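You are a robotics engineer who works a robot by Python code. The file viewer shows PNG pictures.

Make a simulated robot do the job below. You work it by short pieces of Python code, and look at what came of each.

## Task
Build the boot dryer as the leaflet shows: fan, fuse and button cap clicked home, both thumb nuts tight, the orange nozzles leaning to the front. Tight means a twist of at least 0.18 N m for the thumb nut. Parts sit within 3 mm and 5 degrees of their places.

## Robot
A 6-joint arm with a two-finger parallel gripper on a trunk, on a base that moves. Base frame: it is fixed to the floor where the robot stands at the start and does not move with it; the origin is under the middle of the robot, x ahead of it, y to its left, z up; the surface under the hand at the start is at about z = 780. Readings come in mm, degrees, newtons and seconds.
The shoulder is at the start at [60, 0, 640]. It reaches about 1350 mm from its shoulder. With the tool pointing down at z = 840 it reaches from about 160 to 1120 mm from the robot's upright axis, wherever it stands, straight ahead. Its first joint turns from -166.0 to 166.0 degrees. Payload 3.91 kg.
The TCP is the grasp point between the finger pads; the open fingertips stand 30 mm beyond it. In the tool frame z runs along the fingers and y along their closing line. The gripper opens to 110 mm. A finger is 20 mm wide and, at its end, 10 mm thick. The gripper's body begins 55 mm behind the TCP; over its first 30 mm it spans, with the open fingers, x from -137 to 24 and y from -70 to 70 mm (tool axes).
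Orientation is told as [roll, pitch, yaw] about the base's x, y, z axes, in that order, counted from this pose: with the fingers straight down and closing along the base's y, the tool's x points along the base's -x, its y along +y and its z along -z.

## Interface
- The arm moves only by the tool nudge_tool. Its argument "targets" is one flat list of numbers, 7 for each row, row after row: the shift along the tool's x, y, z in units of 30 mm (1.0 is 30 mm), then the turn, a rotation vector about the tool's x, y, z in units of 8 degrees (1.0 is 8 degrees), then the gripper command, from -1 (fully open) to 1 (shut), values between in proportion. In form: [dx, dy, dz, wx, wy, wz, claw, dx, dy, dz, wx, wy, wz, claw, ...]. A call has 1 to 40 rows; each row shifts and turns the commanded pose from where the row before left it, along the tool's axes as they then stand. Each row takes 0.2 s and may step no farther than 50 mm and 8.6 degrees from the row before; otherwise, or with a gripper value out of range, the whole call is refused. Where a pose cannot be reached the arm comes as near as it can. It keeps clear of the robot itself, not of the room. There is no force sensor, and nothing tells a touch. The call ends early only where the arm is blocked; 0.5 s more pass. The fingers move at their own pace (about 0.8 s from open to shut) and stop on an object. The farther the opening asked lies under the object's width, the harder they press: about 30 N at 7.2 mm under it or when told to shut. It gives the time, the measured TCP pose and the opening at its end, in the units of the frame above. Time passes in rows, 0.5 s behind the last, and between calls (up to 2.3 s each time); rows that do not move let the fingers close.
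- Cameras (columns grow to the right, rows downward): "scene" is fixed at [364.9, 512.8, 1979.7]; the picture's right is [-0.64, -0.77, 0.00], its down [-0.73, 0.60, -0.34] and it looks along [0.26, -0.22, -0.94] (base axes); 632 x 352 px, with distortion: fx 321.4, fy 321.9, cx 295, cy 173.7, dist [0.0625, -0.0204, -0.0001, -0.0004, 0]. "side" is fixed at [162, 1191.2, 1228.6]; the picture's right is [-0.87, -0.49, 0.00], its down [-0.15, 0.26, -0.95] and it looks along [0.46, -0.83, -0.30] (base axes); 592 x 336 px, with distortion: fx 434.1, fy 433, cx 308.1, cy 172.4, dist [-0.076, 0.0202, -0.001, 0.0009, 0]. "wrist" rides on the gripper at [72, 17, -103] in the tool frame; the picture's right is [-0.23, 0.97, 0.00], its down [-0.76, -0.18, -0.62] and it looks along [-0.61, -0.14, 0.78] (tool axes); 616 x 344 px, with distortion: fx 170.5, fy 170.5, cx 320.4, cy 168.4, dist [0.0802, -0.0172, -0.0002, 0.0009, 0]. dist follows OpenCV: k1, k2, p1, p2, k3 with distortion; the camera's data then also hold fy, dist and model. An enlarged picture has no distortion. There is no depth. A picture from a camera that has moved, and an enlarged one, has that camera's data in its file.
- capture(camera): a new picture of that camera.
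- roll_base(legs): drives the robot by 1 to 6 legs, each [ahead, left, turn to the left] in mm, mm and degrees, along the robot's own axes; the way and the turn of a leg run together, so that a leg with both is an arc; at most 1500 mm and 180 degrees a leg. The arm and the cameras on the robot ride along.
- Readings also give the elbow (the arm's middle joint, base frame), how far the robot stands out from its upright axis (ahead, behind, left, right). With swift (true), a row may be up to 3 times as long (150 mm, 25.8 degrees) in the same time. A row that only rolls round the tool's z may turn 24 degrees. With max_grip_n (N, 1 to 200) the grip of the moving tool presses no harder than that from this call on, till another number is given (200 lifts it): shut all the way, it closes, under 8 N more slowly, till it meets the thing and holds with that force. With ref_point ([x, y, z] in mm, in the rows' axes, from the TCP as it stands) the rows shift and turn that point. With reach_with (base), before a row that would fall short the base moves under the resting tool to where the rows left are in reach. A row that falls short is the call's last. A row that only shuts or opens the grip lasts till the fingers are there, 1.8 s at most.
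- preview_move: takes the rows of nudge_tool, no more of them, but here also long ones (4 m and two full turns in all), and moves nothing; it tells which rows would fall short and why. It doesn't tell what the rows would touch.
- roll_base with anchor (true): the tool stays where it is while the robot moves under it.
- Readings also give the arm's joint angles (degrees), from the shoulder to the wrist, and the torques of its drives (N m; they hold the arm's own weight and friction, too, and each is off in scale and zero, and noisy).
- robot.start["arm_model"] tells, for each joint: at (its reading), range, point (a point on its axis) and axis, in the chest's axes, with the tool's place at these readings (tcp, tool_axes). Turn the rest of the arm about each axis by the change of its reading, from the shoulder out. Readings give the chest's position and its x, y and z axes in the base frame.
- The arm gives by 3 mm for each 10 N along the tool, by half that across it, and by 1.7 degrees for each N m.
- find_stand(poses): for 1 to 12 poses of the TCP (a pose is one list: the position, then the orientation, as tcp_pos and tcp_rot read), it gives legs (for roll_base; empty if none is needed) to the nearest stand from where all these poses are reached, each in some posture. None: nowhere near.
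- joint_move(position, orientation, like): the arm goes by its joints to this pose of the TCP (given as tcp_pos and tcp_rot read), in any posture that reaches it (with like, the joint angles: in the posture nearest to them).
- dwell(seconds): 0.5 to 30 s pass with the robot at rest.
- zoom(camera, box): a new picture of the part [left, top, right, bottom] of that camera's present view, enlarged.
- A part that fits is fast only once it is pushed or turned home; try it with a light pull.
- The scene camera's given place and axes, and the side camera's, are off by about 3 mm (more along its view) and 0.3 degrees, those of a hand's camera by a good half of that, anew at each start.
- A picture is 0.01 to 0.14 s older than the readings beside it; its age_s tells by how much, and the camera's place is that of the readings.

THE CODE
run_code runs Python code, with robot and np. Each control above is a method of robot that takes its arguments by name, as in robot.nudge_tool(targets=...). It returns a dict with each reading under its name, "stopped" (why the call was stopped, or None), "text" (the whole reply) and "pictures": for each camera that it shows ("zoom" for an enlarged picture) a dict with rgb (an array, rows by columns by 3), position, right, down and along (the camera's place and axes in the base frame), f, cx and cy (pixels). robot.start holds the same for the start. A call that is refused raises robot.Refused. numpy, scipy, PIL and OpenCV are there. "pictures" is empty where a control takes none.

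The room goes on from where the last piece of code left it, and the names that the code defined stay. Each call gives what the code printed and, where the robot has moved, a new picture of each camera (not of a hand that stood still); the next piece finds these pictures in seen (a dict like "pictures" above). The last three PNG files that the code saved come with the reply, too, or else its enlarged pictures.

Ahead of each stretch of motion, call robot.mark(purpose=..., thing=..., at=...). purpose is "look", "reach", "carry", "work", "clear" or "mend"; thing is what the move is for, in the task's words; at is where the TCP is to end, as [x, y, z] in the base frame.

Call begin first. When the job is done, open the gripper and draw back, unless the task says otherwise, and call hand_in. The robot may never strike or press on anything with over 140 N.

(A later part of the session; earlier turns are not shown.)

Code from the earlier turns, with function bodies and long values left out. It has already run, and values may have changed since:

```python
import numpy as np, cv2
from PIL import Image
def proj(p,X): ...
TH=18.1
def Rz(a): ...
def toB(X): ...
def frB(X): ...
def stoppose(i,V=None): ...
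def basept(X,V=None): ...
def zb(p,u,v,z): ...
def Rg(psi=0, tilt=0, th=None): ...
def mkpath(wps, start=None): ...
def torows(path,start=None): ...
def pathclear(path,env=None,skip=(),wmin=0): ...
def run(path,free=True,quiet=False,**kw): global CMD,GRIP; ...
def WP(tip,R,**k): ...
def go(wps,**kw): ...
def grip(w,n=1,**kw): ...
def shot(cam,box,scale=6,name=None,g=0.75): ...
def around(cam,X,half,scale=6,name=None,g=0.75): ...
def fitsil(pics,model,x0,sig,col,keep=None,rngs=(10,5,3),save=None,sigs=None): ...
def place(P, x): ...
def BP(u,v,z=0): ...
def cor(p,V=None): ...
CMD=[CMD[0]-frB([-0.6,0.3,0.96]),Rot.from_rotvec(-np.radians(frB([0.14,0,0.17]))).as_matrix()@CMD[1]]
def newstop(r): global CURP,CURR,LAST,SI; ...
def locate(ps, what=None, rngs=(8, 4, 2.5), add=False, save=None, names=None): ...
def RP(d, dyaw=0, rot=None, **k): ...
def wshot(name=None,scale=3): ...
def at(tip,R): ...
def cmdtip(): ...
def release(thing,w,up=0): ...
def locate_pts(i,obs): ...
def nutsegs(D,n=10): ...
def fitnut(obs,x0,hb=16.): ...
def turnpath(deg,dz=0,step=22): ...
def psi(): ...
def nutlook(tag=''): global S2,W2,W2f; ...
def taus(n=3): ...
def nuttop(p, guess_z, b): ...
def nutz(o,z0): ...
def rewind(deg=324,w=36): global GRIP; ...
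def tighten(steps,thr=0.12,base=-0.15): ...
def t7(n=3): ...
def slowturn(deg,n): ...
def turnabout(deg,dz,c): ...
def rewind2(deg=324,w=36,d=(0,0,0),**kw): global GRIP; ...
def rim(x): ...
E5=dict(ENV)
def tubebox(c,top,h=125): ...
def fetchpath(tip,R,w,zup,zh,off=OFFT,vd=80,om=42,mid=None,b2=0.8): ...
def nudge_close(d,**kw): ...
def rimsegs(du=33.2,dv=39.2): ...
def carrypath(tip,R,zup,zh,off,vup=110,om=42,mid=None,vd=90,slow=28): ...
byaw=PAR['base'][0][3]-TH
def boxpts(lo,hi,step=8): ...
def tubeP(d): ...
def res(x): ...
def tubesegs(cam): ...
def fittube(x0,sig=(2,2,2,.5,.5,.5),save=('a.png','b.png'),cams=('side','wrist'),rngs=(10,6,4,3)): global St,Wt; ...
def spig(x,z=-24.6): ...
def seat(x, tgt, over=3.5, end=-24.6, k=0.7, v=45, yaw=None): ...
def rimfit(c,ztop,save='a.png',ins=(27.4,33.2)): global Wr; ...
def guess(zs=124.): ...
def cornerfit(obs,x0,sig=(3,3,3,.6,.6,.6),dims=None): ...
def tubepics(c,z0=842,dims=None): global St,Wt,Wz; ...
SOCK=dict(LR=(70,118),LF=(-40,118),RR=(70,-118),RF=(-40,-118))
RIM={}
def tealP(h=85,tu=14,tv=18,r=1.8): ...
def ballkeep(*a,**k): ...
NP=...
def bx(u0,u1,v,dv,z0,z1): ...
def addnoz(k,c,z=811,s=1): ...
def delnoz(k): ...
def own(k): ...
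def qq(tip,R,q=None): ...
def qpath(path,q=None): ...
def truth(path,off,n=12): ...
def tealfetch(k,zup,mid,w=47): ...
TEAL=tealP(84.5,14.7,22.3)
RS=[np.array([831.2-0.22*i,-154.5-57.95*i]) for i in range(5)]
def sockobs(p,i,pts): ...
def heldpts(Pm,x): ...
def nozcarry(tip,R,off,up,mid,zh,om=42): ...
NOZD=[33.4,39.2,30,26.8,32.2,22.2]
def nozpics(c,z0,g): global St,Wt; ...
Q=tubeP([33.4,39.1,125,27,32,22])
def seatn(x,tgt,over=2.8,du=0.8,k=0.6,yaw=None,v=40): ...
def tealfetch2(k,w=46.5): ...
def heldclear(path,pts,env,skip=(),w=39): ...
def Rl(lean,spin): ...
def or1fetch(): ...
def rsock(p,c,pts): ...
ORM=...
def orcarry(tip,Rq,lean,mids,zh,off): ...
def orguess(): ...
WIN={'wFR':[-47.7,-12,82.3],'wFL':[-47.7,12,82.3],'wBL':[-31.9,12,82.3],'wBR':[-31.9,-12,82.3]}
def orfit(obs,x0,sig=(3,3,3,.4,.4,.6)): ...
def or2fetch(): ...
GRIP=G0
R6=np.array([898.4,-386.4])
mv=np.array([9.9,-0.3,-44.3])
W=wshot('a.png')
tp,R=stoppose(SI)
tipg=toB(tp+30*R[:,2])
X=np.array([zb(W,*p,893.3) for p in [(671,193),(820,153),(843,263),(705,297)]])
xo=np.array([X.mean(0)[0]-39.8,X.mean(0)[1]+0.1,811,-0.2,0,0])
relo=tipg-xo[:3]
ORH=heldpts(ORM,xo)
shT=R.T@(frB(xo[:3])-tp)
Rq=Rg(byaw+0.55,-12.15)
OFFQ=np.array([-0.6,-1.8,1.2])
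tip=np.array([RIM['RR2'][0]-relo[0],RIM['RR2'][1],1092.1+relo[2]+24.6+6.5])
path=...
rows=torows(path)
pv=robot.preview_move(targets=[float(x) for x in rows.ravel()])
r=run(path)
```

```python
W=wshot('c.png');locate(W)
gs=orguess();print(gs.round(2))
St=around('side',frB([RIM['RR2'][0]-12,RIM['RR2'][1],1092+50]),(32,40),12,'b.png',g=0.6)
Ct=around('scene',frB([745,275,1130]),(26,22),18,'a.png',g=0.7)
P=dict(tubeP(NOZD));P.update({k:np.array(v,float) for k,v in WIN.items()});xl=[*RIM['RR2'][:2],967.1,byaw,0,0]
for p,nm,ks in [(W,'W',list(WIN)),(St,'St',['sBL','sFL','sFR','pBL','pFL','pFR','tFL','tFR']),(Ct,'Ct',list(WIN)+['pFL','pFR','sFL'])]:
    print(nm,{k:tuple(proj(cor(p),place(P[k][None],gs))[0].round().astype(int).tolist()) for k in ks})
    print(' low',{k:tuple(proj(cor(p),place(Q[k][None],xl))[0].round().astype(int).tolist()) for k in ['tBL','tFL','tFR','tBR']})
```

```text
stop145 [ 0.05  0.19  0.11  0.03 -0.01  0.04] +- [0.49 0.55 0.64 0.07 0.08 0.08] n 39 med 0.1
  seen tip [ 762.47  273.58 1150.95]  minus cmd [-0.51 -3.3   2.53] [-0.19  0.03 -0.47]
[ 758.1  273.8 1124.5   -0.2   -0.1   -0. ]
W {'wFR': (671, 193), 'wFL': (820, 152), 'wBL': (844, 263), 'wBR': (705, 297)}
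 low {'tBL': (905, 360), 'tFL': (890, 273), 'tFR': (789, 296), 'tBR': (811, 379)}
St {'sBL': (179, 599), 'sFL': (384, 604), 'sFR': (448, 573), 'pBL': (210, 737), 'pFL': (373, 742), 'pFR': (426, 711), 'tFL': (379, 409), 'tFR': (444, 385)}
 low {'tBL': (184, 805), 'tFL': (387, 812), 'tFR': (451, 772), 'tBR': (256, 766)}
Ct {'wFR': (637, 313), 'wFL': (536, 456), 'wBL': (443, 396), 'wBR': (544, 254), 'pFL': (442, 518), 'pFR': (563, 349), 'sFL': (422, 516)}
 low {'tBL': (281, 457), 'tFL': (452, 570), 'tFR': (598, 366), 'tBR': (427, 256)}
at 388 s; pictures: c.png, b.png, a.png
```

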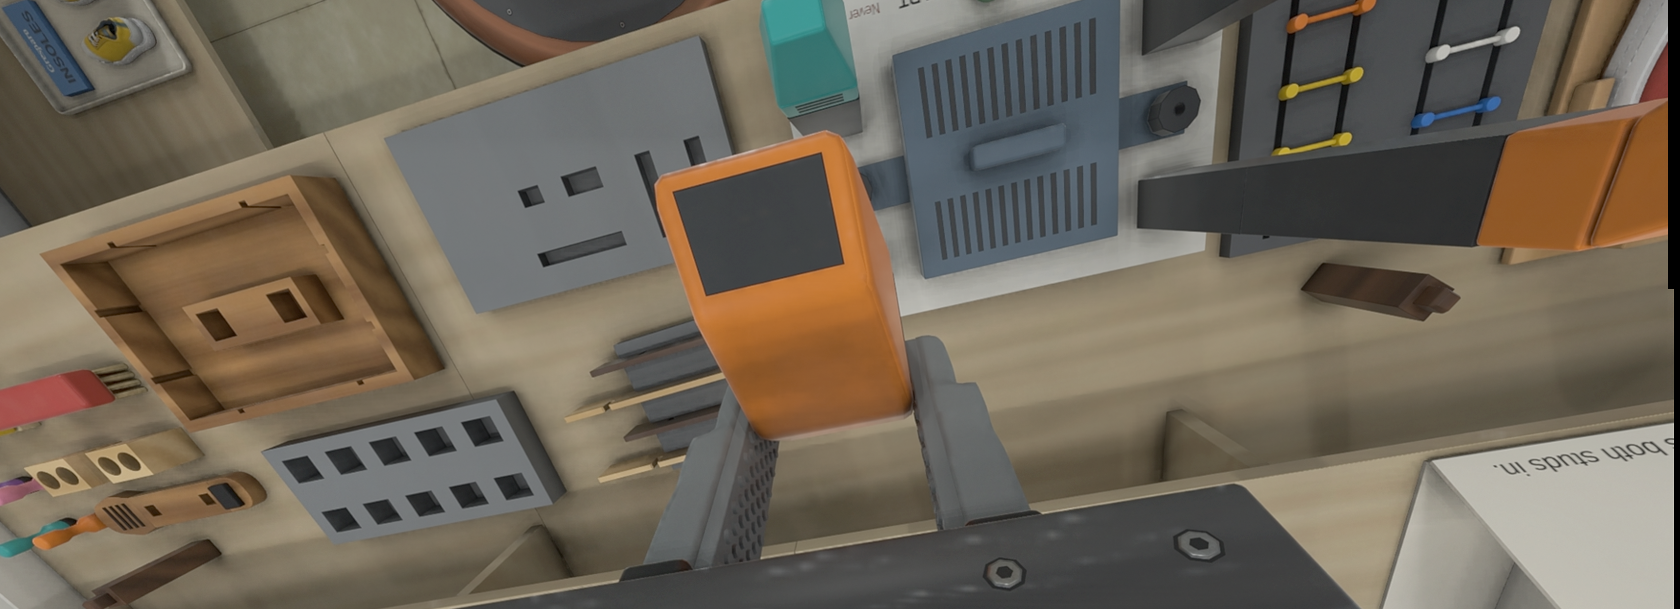

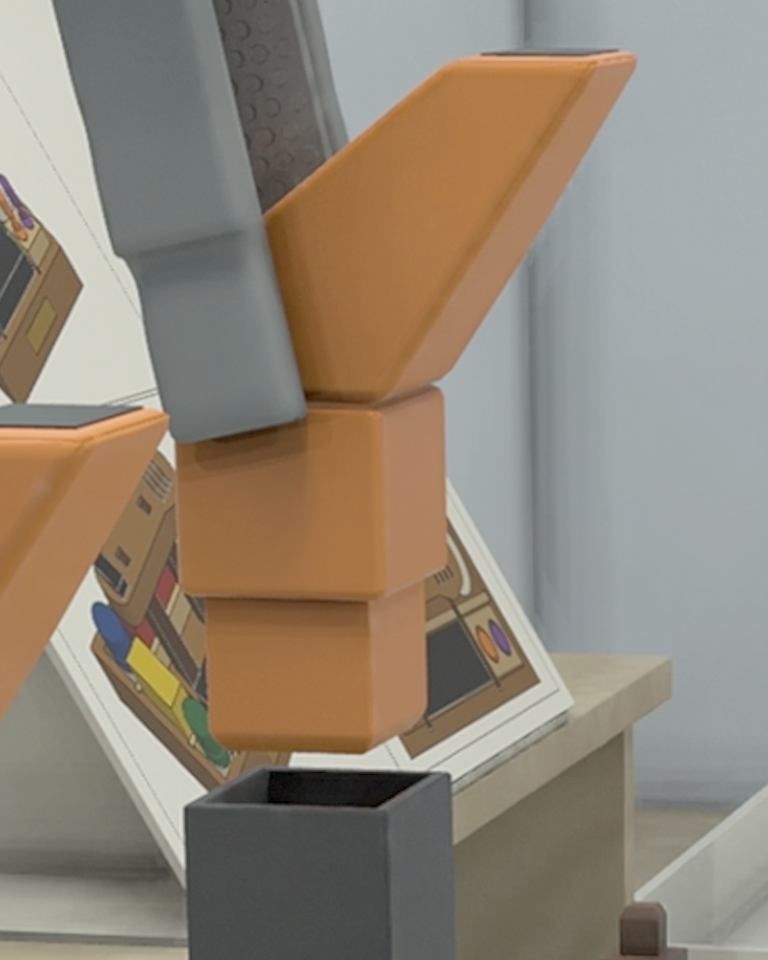

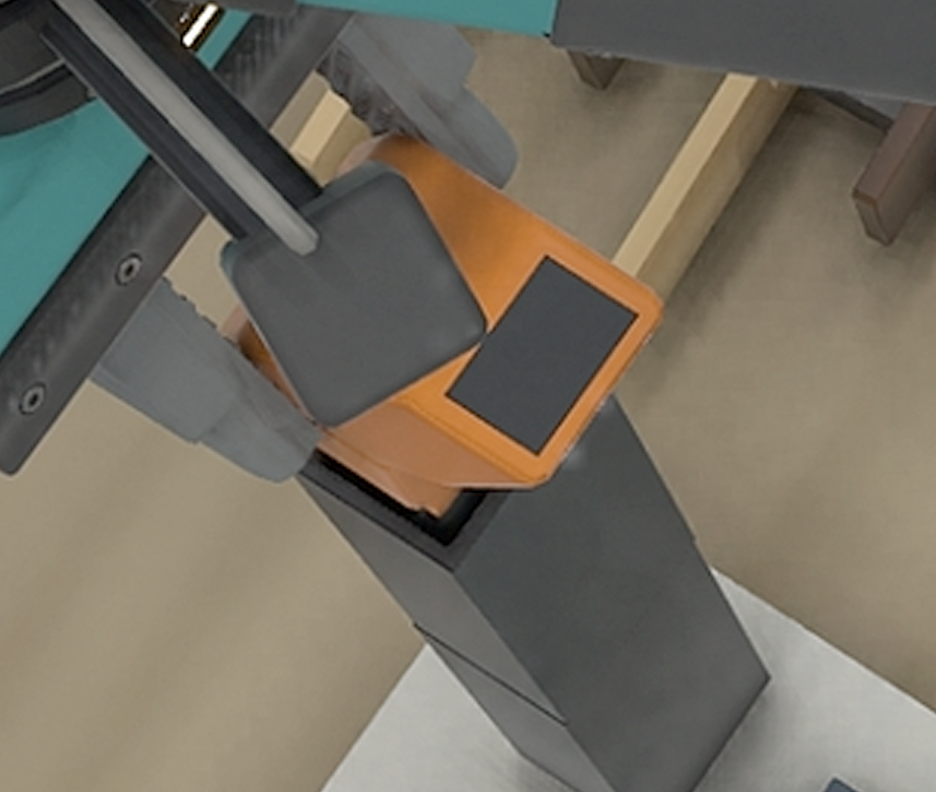

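```python
so=[(St,'sBL',(181,595)),(St,'sFL',(383,601)),(St,'sFR',(447,568)),(St,'pBL',(209,738)),(St,'pFL',(372,742)),(St,'pFR',(426,711)),(St,'tFL',(378,408)),(St,'tFR',(443,386))]
wo=[(W,'wFR',(673,191)),(W,'wFL',(822,153)),(W,'wBL',(843,263)),(W,'wBR',(706,296))]
co=[(Ct,'wBR',(546,255)),(Ct,'wFR',(639,315)),(Ct,'wFL',(538,456)),(Ct,'wBL',(445,395)),(Ct,'pFL',(439,517))]
xa=orfit(so+wo,gs);xc_=orfit(so+co,gs);xd=orfit(so+co+wo,gs)
xl=cornerfit([(St,'tBL',(184,806)),(St,'tFL',(388,812)),(St,'tFR',(451,772)),(Ct,'tFL',(455,571))],[*RIM['RR2'][:2],967.1,byaw,0,0],sig=(1,.5,.4,.3,.01,.01))
tg=np.array([xl[0],xl[1],xl[2]+125]);print('spigot end',spig(xa),spig(xc_),spig(xd),'rim',tg)
if np.abs(spig(xc_)-spig(xa))[:2].max()<0.9 and np.abs(spig(xd)-tg)[:2].max()<3:
    seatn(xd,tg+[0.1,0.1,0.0],over=4,du=-0.2,yaw=xl[3])
    St=around('side',frB([RIM['RR2'][0]-12,RIM['RR2'][1],1092+30]),(32,40),12,'b.png',g=0.6)
```

```text
[ 758.1   273.96 1124.72   -0.32   -0.04   -0.09] res mm [-0.54  0.43 -0.02  0.37  0.14  0.63  0.05 -0.33  0.02 -0.12 -0.07 -0.06  0.03 -0.06  0.17 -0.28 -0.2   0.26 -0.05 -0.29  0.35  0.01 -0.01  0.08]
[ 758.17  273.76 1124.74   -0.25    0.01   -0.27] res mm [-0.53  0.31 -0.    0.35  0.1   0.65 -0.02 -0.45 -0.05 -0.16 -0.18 -0.07  0.15 -0.07  0.24 -0.26 -0.01 -0.09 -0.04 -0.18 -0.03  0.05 -0.06  0.13
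  0.29  0.09]
[ 758.18  273.73 1124.69   -0.39   -0.03   -0.22] res mm [-0.57  0.38 -0.06  0.4   0.13  0.68 -0.02 -0.38 -0.08 -0.1  -0.13 -0.04  0.06 -0.01  0.24 -0.22 -0.11 -0.02 -0.17 -0.08 -0.21  0.12 -0.21  0.18
  0.28  0.08 -0.4   0.17 -0.27 -0.33  0.11 -0.05 -0.23 -0.02]
[757.76 275.2  967.09  -0.3   -0.     0.  ] res mm [ 0.31 -0.09 -0.03  0.04  0.05  0.1  -0.33 -0.12]
spigot end [ 758.1  273.9 1100.1] [ 758.3  273.8 1100.1] [ 758.3  273.7 1100.1] rim [ 757.8  275.2 1092.1]
shift [-0.3   1.57] rot [0.02 0.13 0.  ] dyaw 0.05 gap 8.0 depth 32.6
t 390.0 rows 9 stopped None | tipB [ 762.03  274.1  1118.53]  err(B) [-0.48 -4.35  6.71] rot err [-0.11 -0.04 -0.44] w 39.5
   q [-43.7, 4.9, 0.0, 76.9, 5.5, 109.0, 27.2] tau [0.4, -25.48, -0.77, -16.59, 0.21, 0.09, -0.14]
at 390 s; pictures: scene, wrist, side, b.png
```

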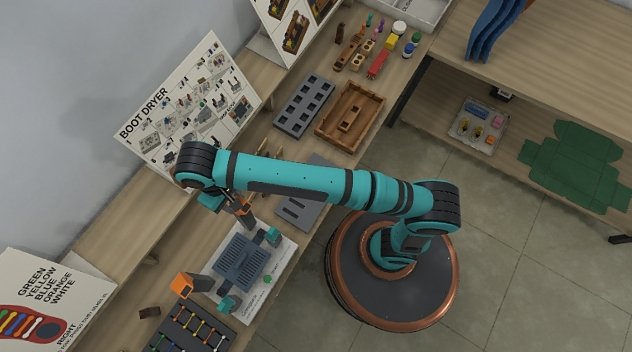

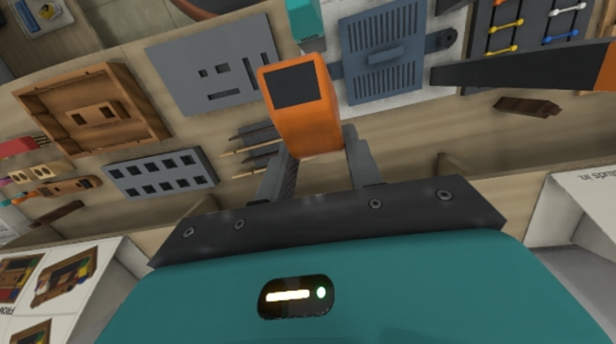

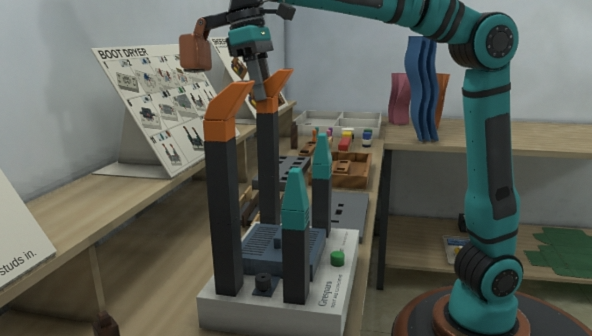

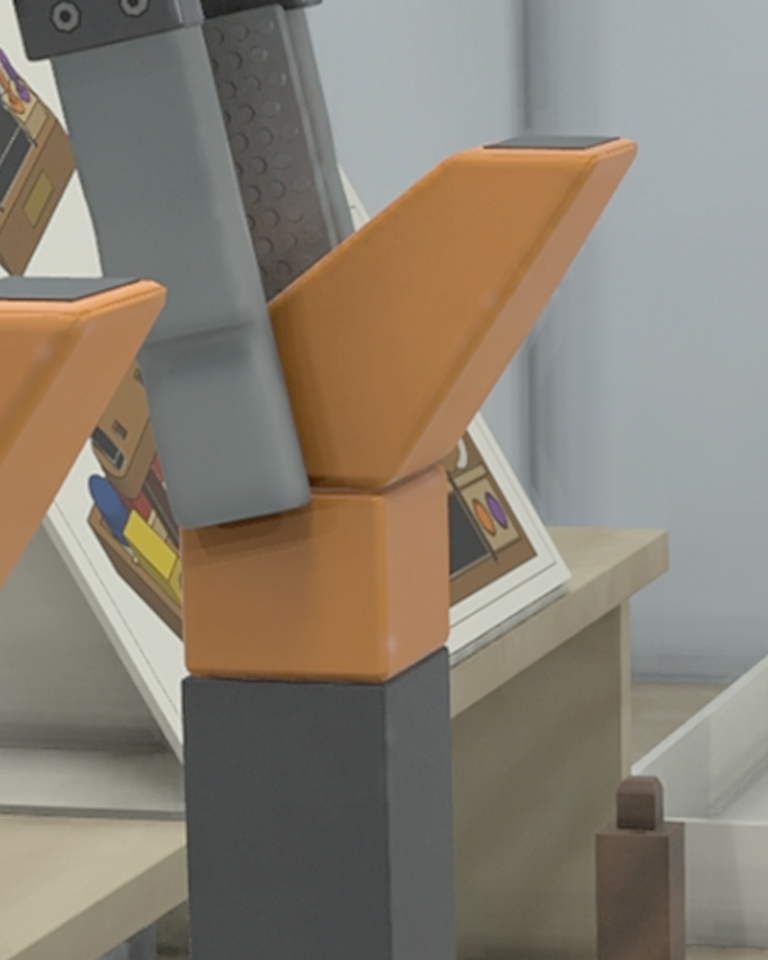

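```python
addnoz('orR',RIM['RR2'],1092.1,s=-1)
def outpath():
    t=cmdtip()
    return mkpath([WP(t+[54,0,22],CMD[1],v=100,b=0.8),WP([812,130,1140],Rg(0,-5),v=200,b=1,w=80),WP([720,-20,1130],Rg(0,0),v=200,w=110)])
G0=GRIP;GRIP=54;path=outpath();GRIP=G0
tr=[(p+frB([-0.5,-3.6,2.4]),R,w) for p,R,w in path]
cl=pathclear(tr[4:],E5);print(cl,pathclear(tr[:4],E5),qpath(path)[:,5].max())
pv=robot.preview_move(targets=[float(x) for x in torows(path).ravel()]);print(pv['text'][:200])
if cl[0][0]>14 and 'every row' in pv['text']:
    release('orange nozzle',54,up=3)
    path=outpath()
    robot.mark(purpose='clear',thing='boot dryer',at=path[-1][0].round(1).tolist())
    r=run(path)
```

```text
[(32.7, 'fingers', 'orR_0'), (33.1, 'fingers', 'orR_1'), (34.4, 'fingers', 'orR_2'), (35.0, 'fingers', 'orR')] [(7.1, 'fingers', 'orR'), (7.1, 'fingers', 'orR_0'), (7.1, 'fingers', 'orR_1'), (7.1, 'fingers', 'orR_2')] 111.87351893319376
every row is in reach
t 390.9 rows 2 stopped None | tipB [ 761.72  274.41 1118.27]  err(B) [-0.77 -4.02  3.44] rot err [-0.15 -0.01 -0.47] w 54.4
t 394.6 rows 14 stopped None | tipB [ 716.66  -22.97 1133.05]  err(B) [-3.26 -2.91  3.05] rot err [-0.1   0.15 -0.45] w 108.4
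   q [-15.3, -9.8, 0.0, 90.2, -0.2, 99.6, -2.3] tau [-0.43, -15.52, 0.74, -20.43, 0.53, -0.11, -0.29]
at 395 s; pictures: scene, wrist, side
```

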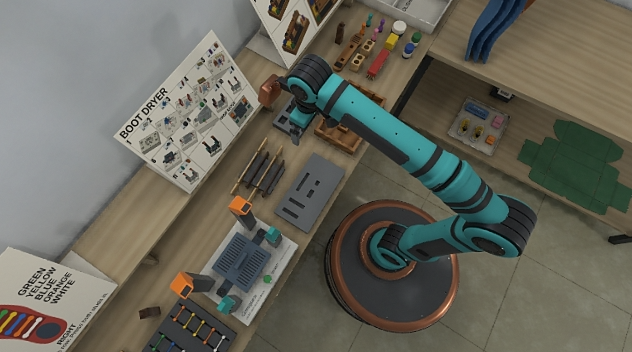

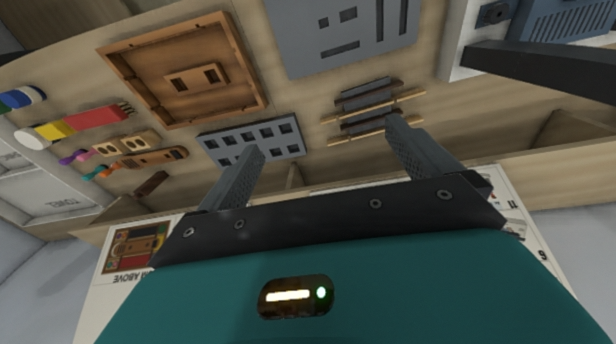

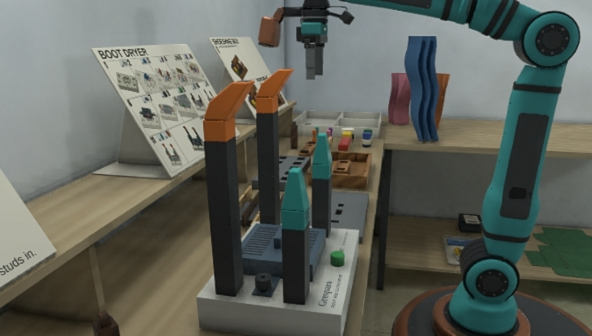

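```python
Sf=shot('side',[185,55,375,336],4,'a.png',g=0.7)
Cf=around('scene',basept([25,10,130]),(78,76),7,'b.png',g=0.7)
Sb=around('side',basept([15,30,10]),(85,50),7);locate(Sb,'base');locate(Cf,'base')
for k in['LF','RF']:
    c=BP(*SOCK[k],125);S_=around('side',frB(c+[0,0,42]),(26,40),10);C_=around('scene',frB(c+[0,0,42]),(18,18),14)
    x=fitsil([S_,C_],lambda x:place(TEAL,x),[*c,byaw,0,0],[2,2,2,1,1,1],'teal');print(' teal',k,'off its place',(x[:3]-c).round(1),'yaw',round(x[3]-byaw,1))
So=around('side',frB([745,400,1130]),(56,42),10,'c.png',g=0.7)
```

```text
base [689.8  394.51 841.96  17.68] +- [0.05 0.12 0.05 0.04] n 63 med 0.14
base [689.73 394.4  841.97  17.67] +- [0.07 0.08 0.05 0.05] n 92 med 0.2
[649.91 512.88 967.45  -0.45  -0.12   0.3 ] +- [0.17 0.23 0.22 0.37 0.25 0.22] [(237, 0.12), (66, 0.18)]
 teal LF off its place [-0.7  0.2  0.5] yaw -0.0
[648.34 276.58 967.67  -0.43  -0.6    0.2 ] +- [0.26 0.42 0.22 0.57 0.8  0.24] [(115, 0.13), (41, 0.3)]
 teal RF off its place [-0.5 -0.1  0.7] yaw -0.0
at 395 s; pictures: a.png, b.png, c.png
```

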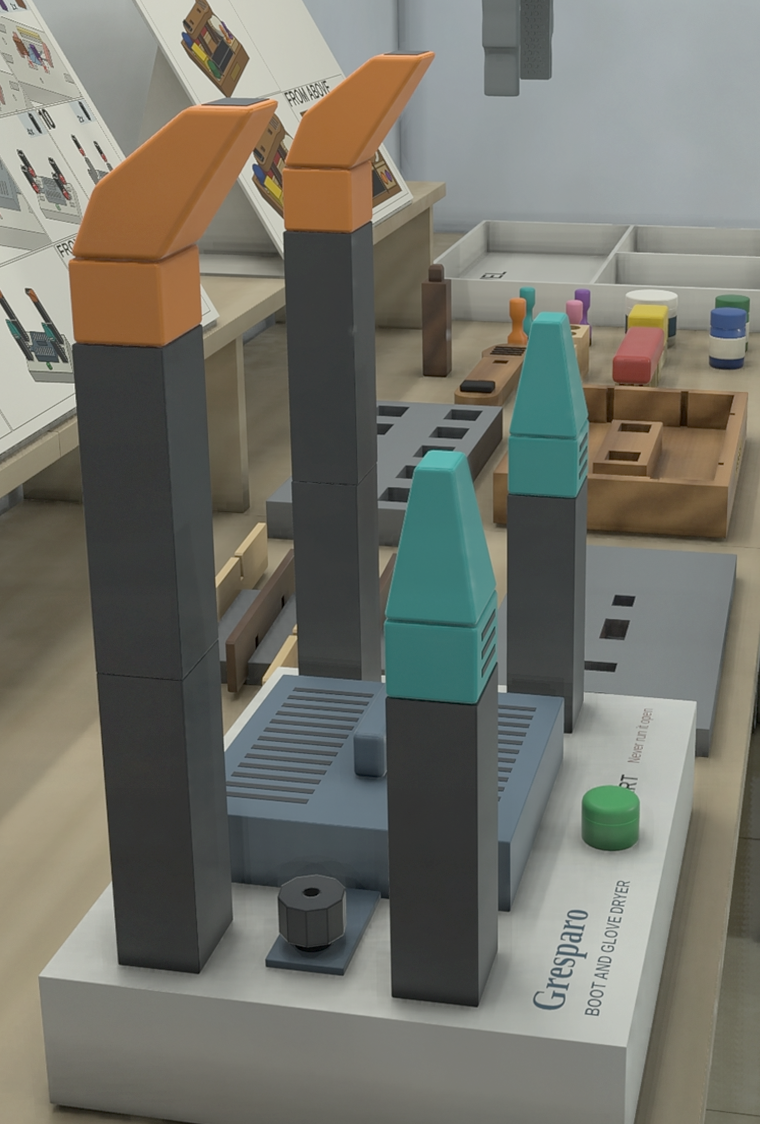

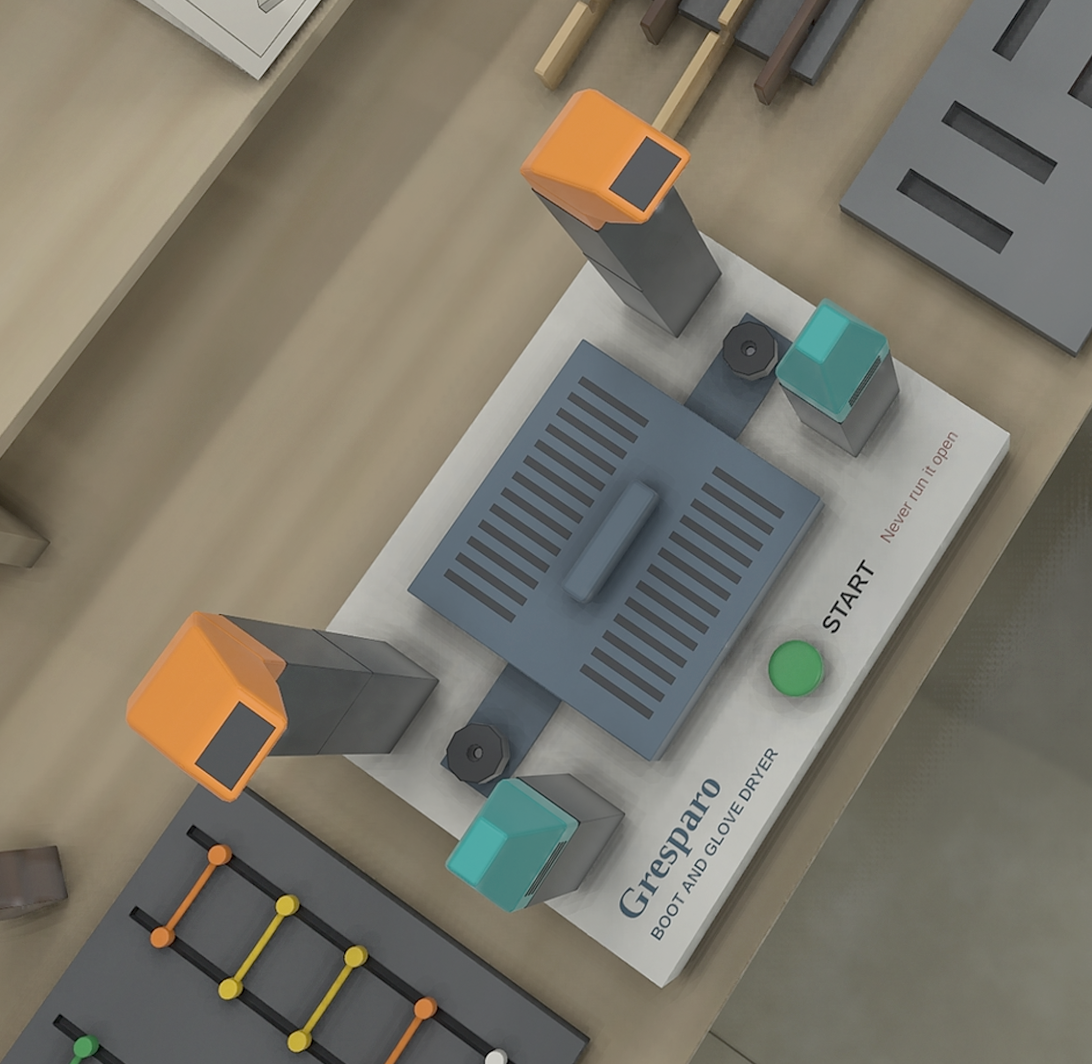

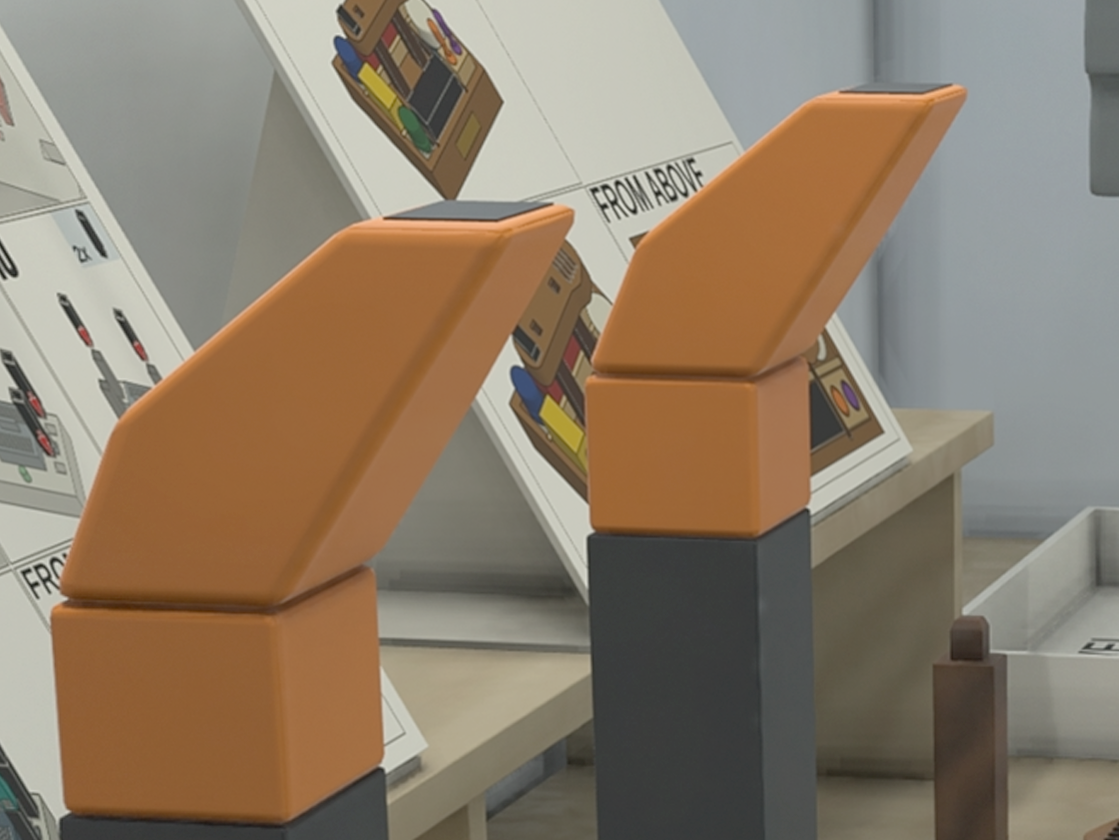

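```python
for k,co,so in [('LR',[(Cf,'wBR',(241,701)),(Cf,'wFR',(277,727)),(Cf,'wFL',(232,792)),(Cf,'wBL',(195,765))],[(So,'sBL',(64,811)),(So,'sFL',(287,824)),(So,'sFR',(384,762)),(So,'wBL',(383,217)),(So,'wFL',(497,221)),(So,'wFR',(554,203))]),
                ('RR',[(Cf,'wBR',(647,136)),(Cf,'wFR',(682,158)),(Cf,'wFL',(644,212)),(Cf,'wBL',(609,189))],[(So,'sBL',(590,531)),(So,'sFL',(759,537)),(So,'sFR',(810,503)),(So,'wBL',(838,91)),(So,'wFL',(924,93)),(So,'wFR',(953,84))])]:
    c=BP(*SOCK[k],250);x=orfit(co+so,[*c,byaw,0,0],sig=(3,3,3,2,2,2));print(' orange',k,'off its place',(x[:3]-c).round(1),'angles',(x[3:]-[byaw,0,0]).round(1))
a=robot.start['pictures']['scene']['rgb'];b=robot.capture(camera='scene')['pictures']['scene']['rgb']
Image.fromarray(cv2.resize(np.vstack([a,b]),None,fx=2.2,fy=2.2,interpolation=cv2.INTER_CUBIC)).save('a.png')
a=robot.start['pictures']['side']['rgb'];b=robot.capture(camera='side')['pictures']['side']['rgb']
Image.fromarray(cv2.resize(np.vstack([a,b]),None,fx=2.2,fy=2.2,interpolation=cv2.INTER_CUBIC)).save('b.png')
```

```text
[ 760.55  511.6  1092.85   -0.12   -0.25   -0.72] res mm [-0.53  0.04 -0.32  0.16 -0.14 -0.34 -0.04 -0.26 -0.48  0.01  0.06  0.06  0.22  0.01  0.57  0.06  0.47  0.02  0.32  0.02]
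 orange LR off its place [-0.  -0.3  0.9] angles [ 0.3 -0.2 -0.7]
[ 757.79  274.52 1092.83   -0.15   -0.4    -0.52] res mm [-0.15 -0.15 -0.19 -0.02 -0.04 -0.07 -0.06  0.04 -0.18 -0.03 -0.1   0.19  0.23  0.09  0.58  0.03  0.09  0.02  0.14 -0.18]
 orange RR off its place [-1.1 -1.3  0.8] angles [ 0.3 -0.4 -0.5]
at 395 s; pictures: a.png, b.png
```

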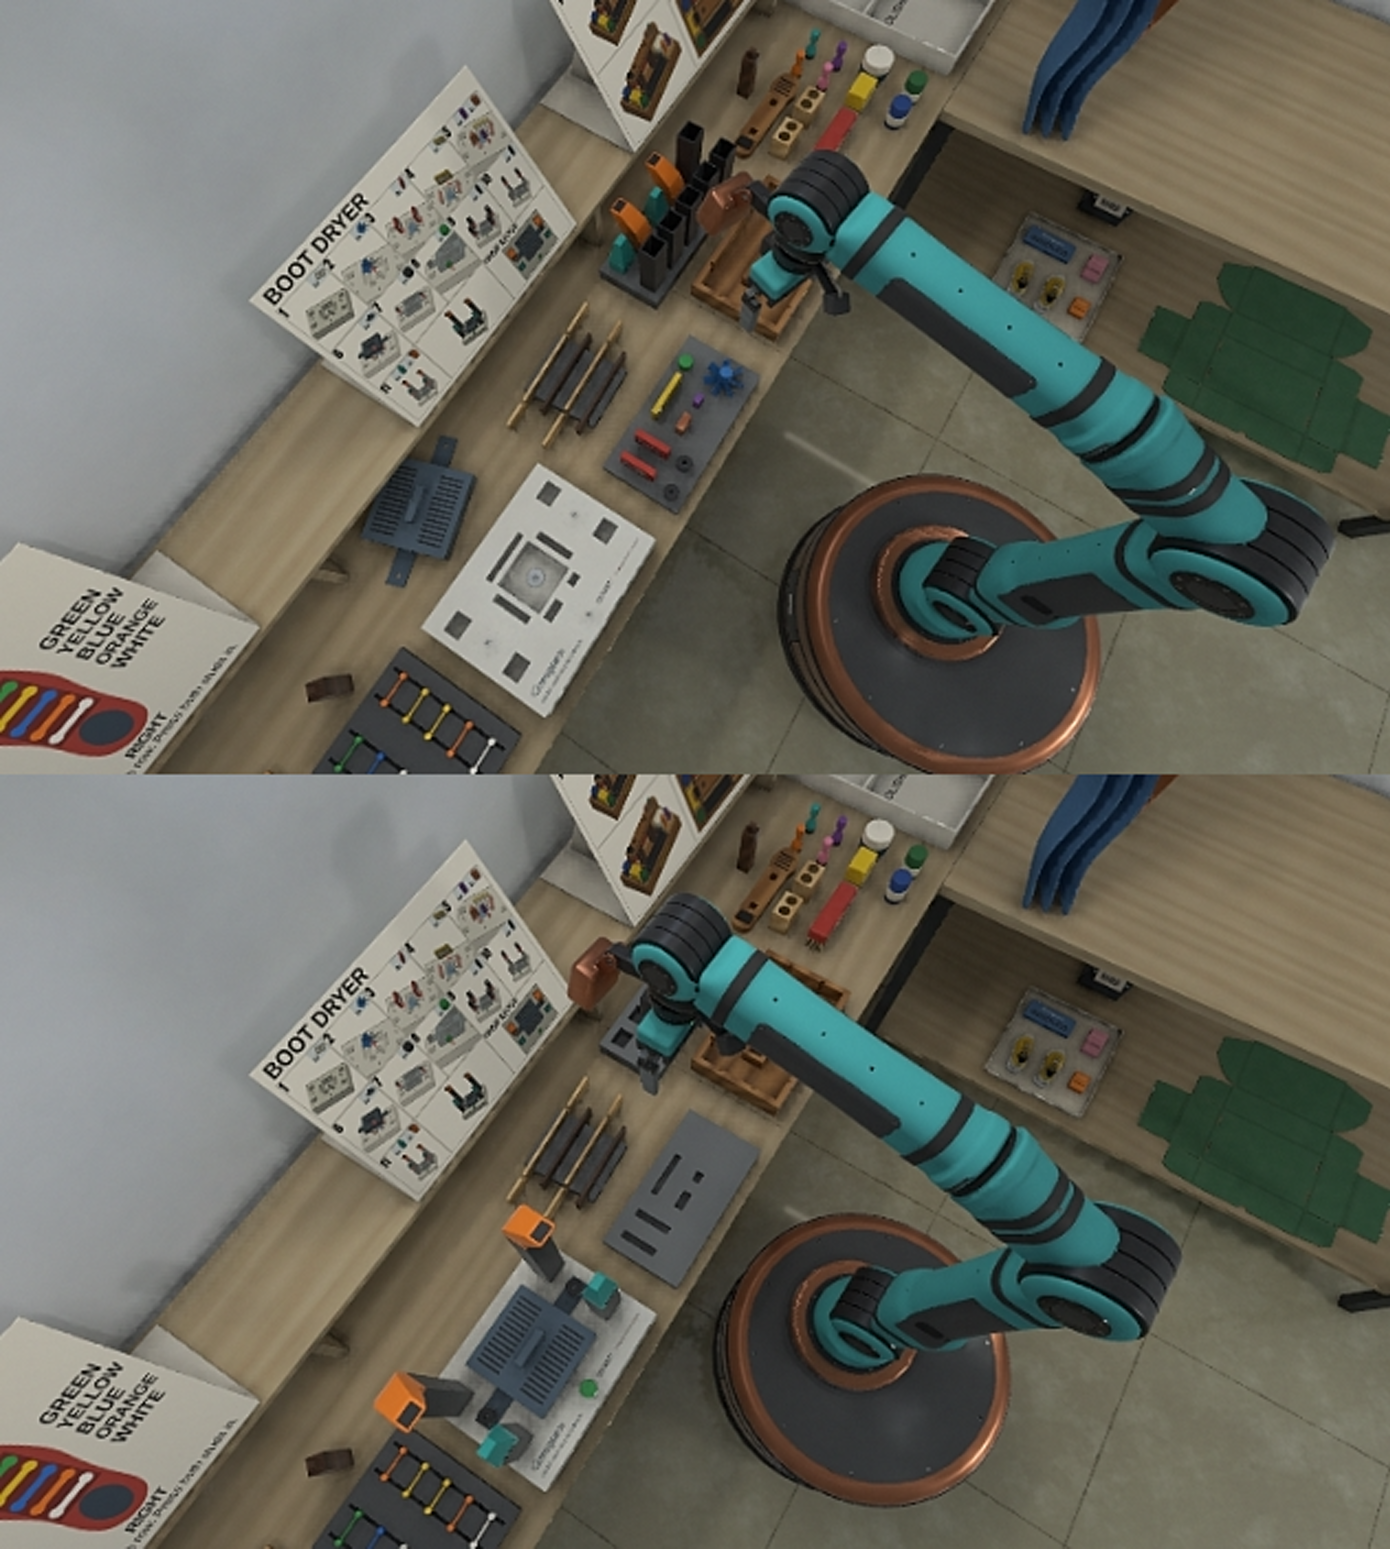

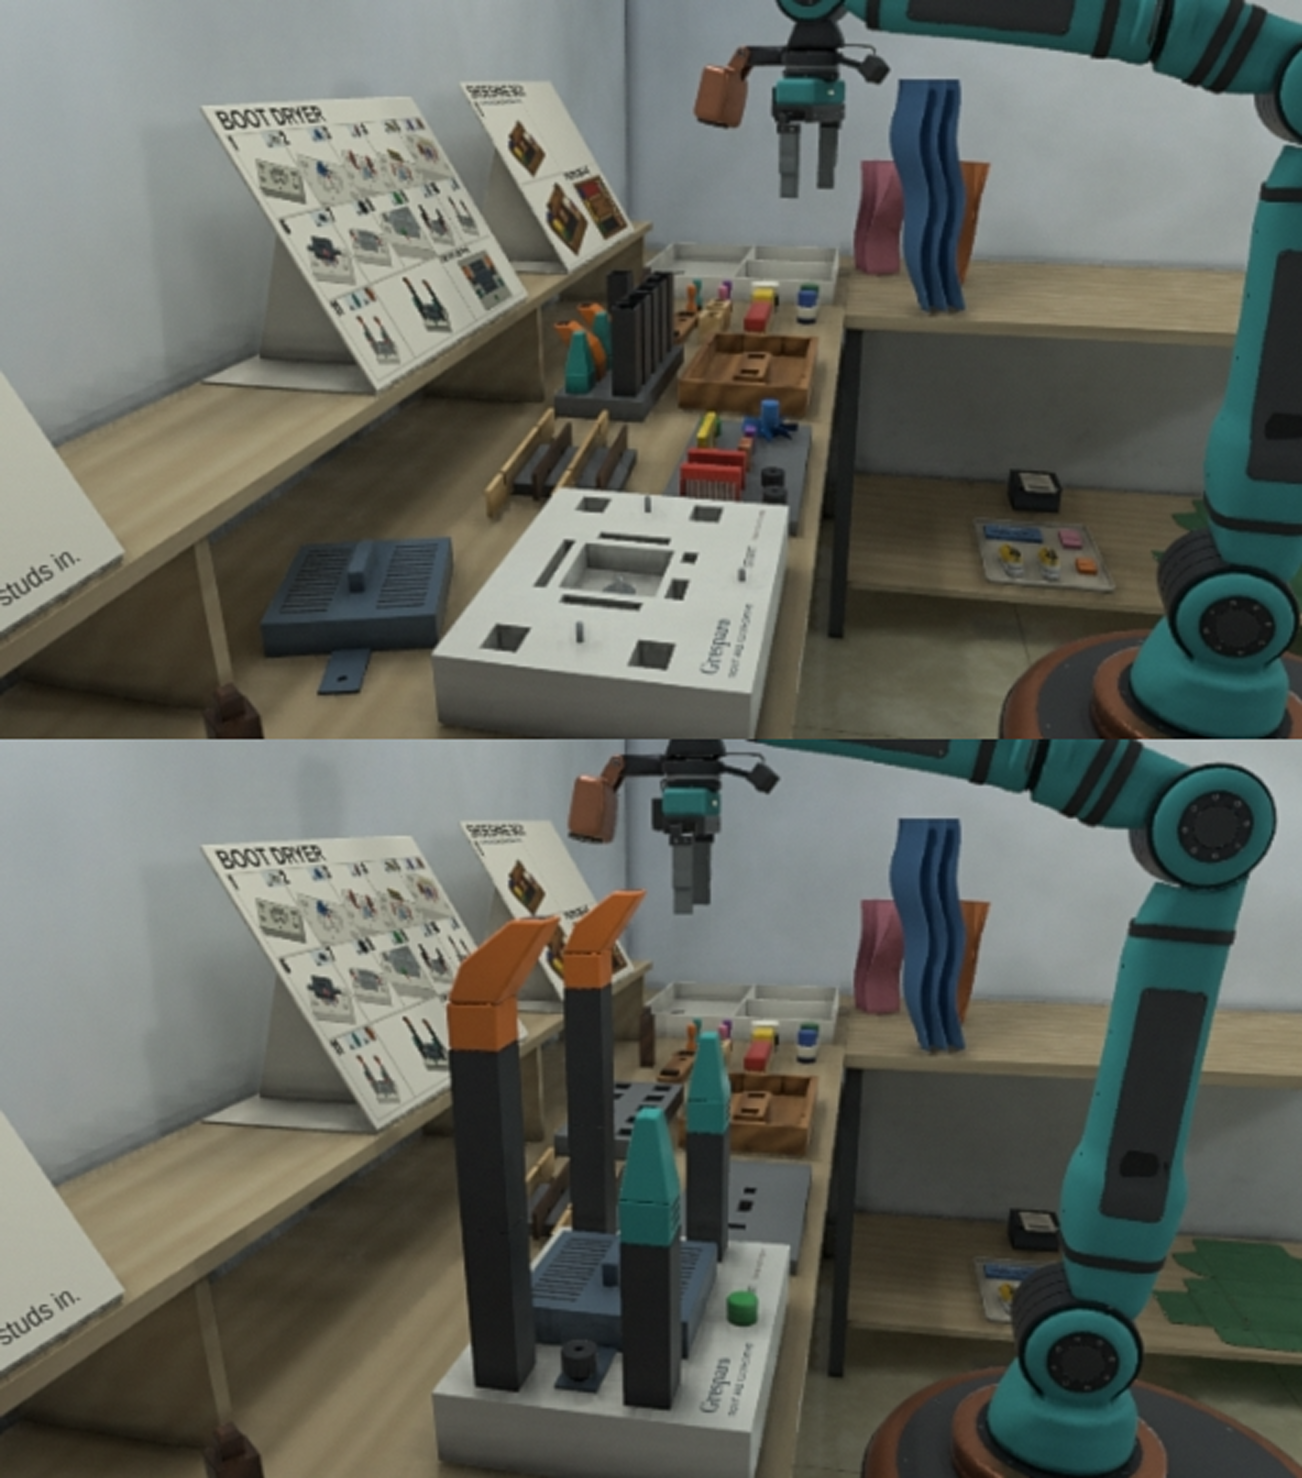

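Request:
hand_in()

```text
Handed in.
```

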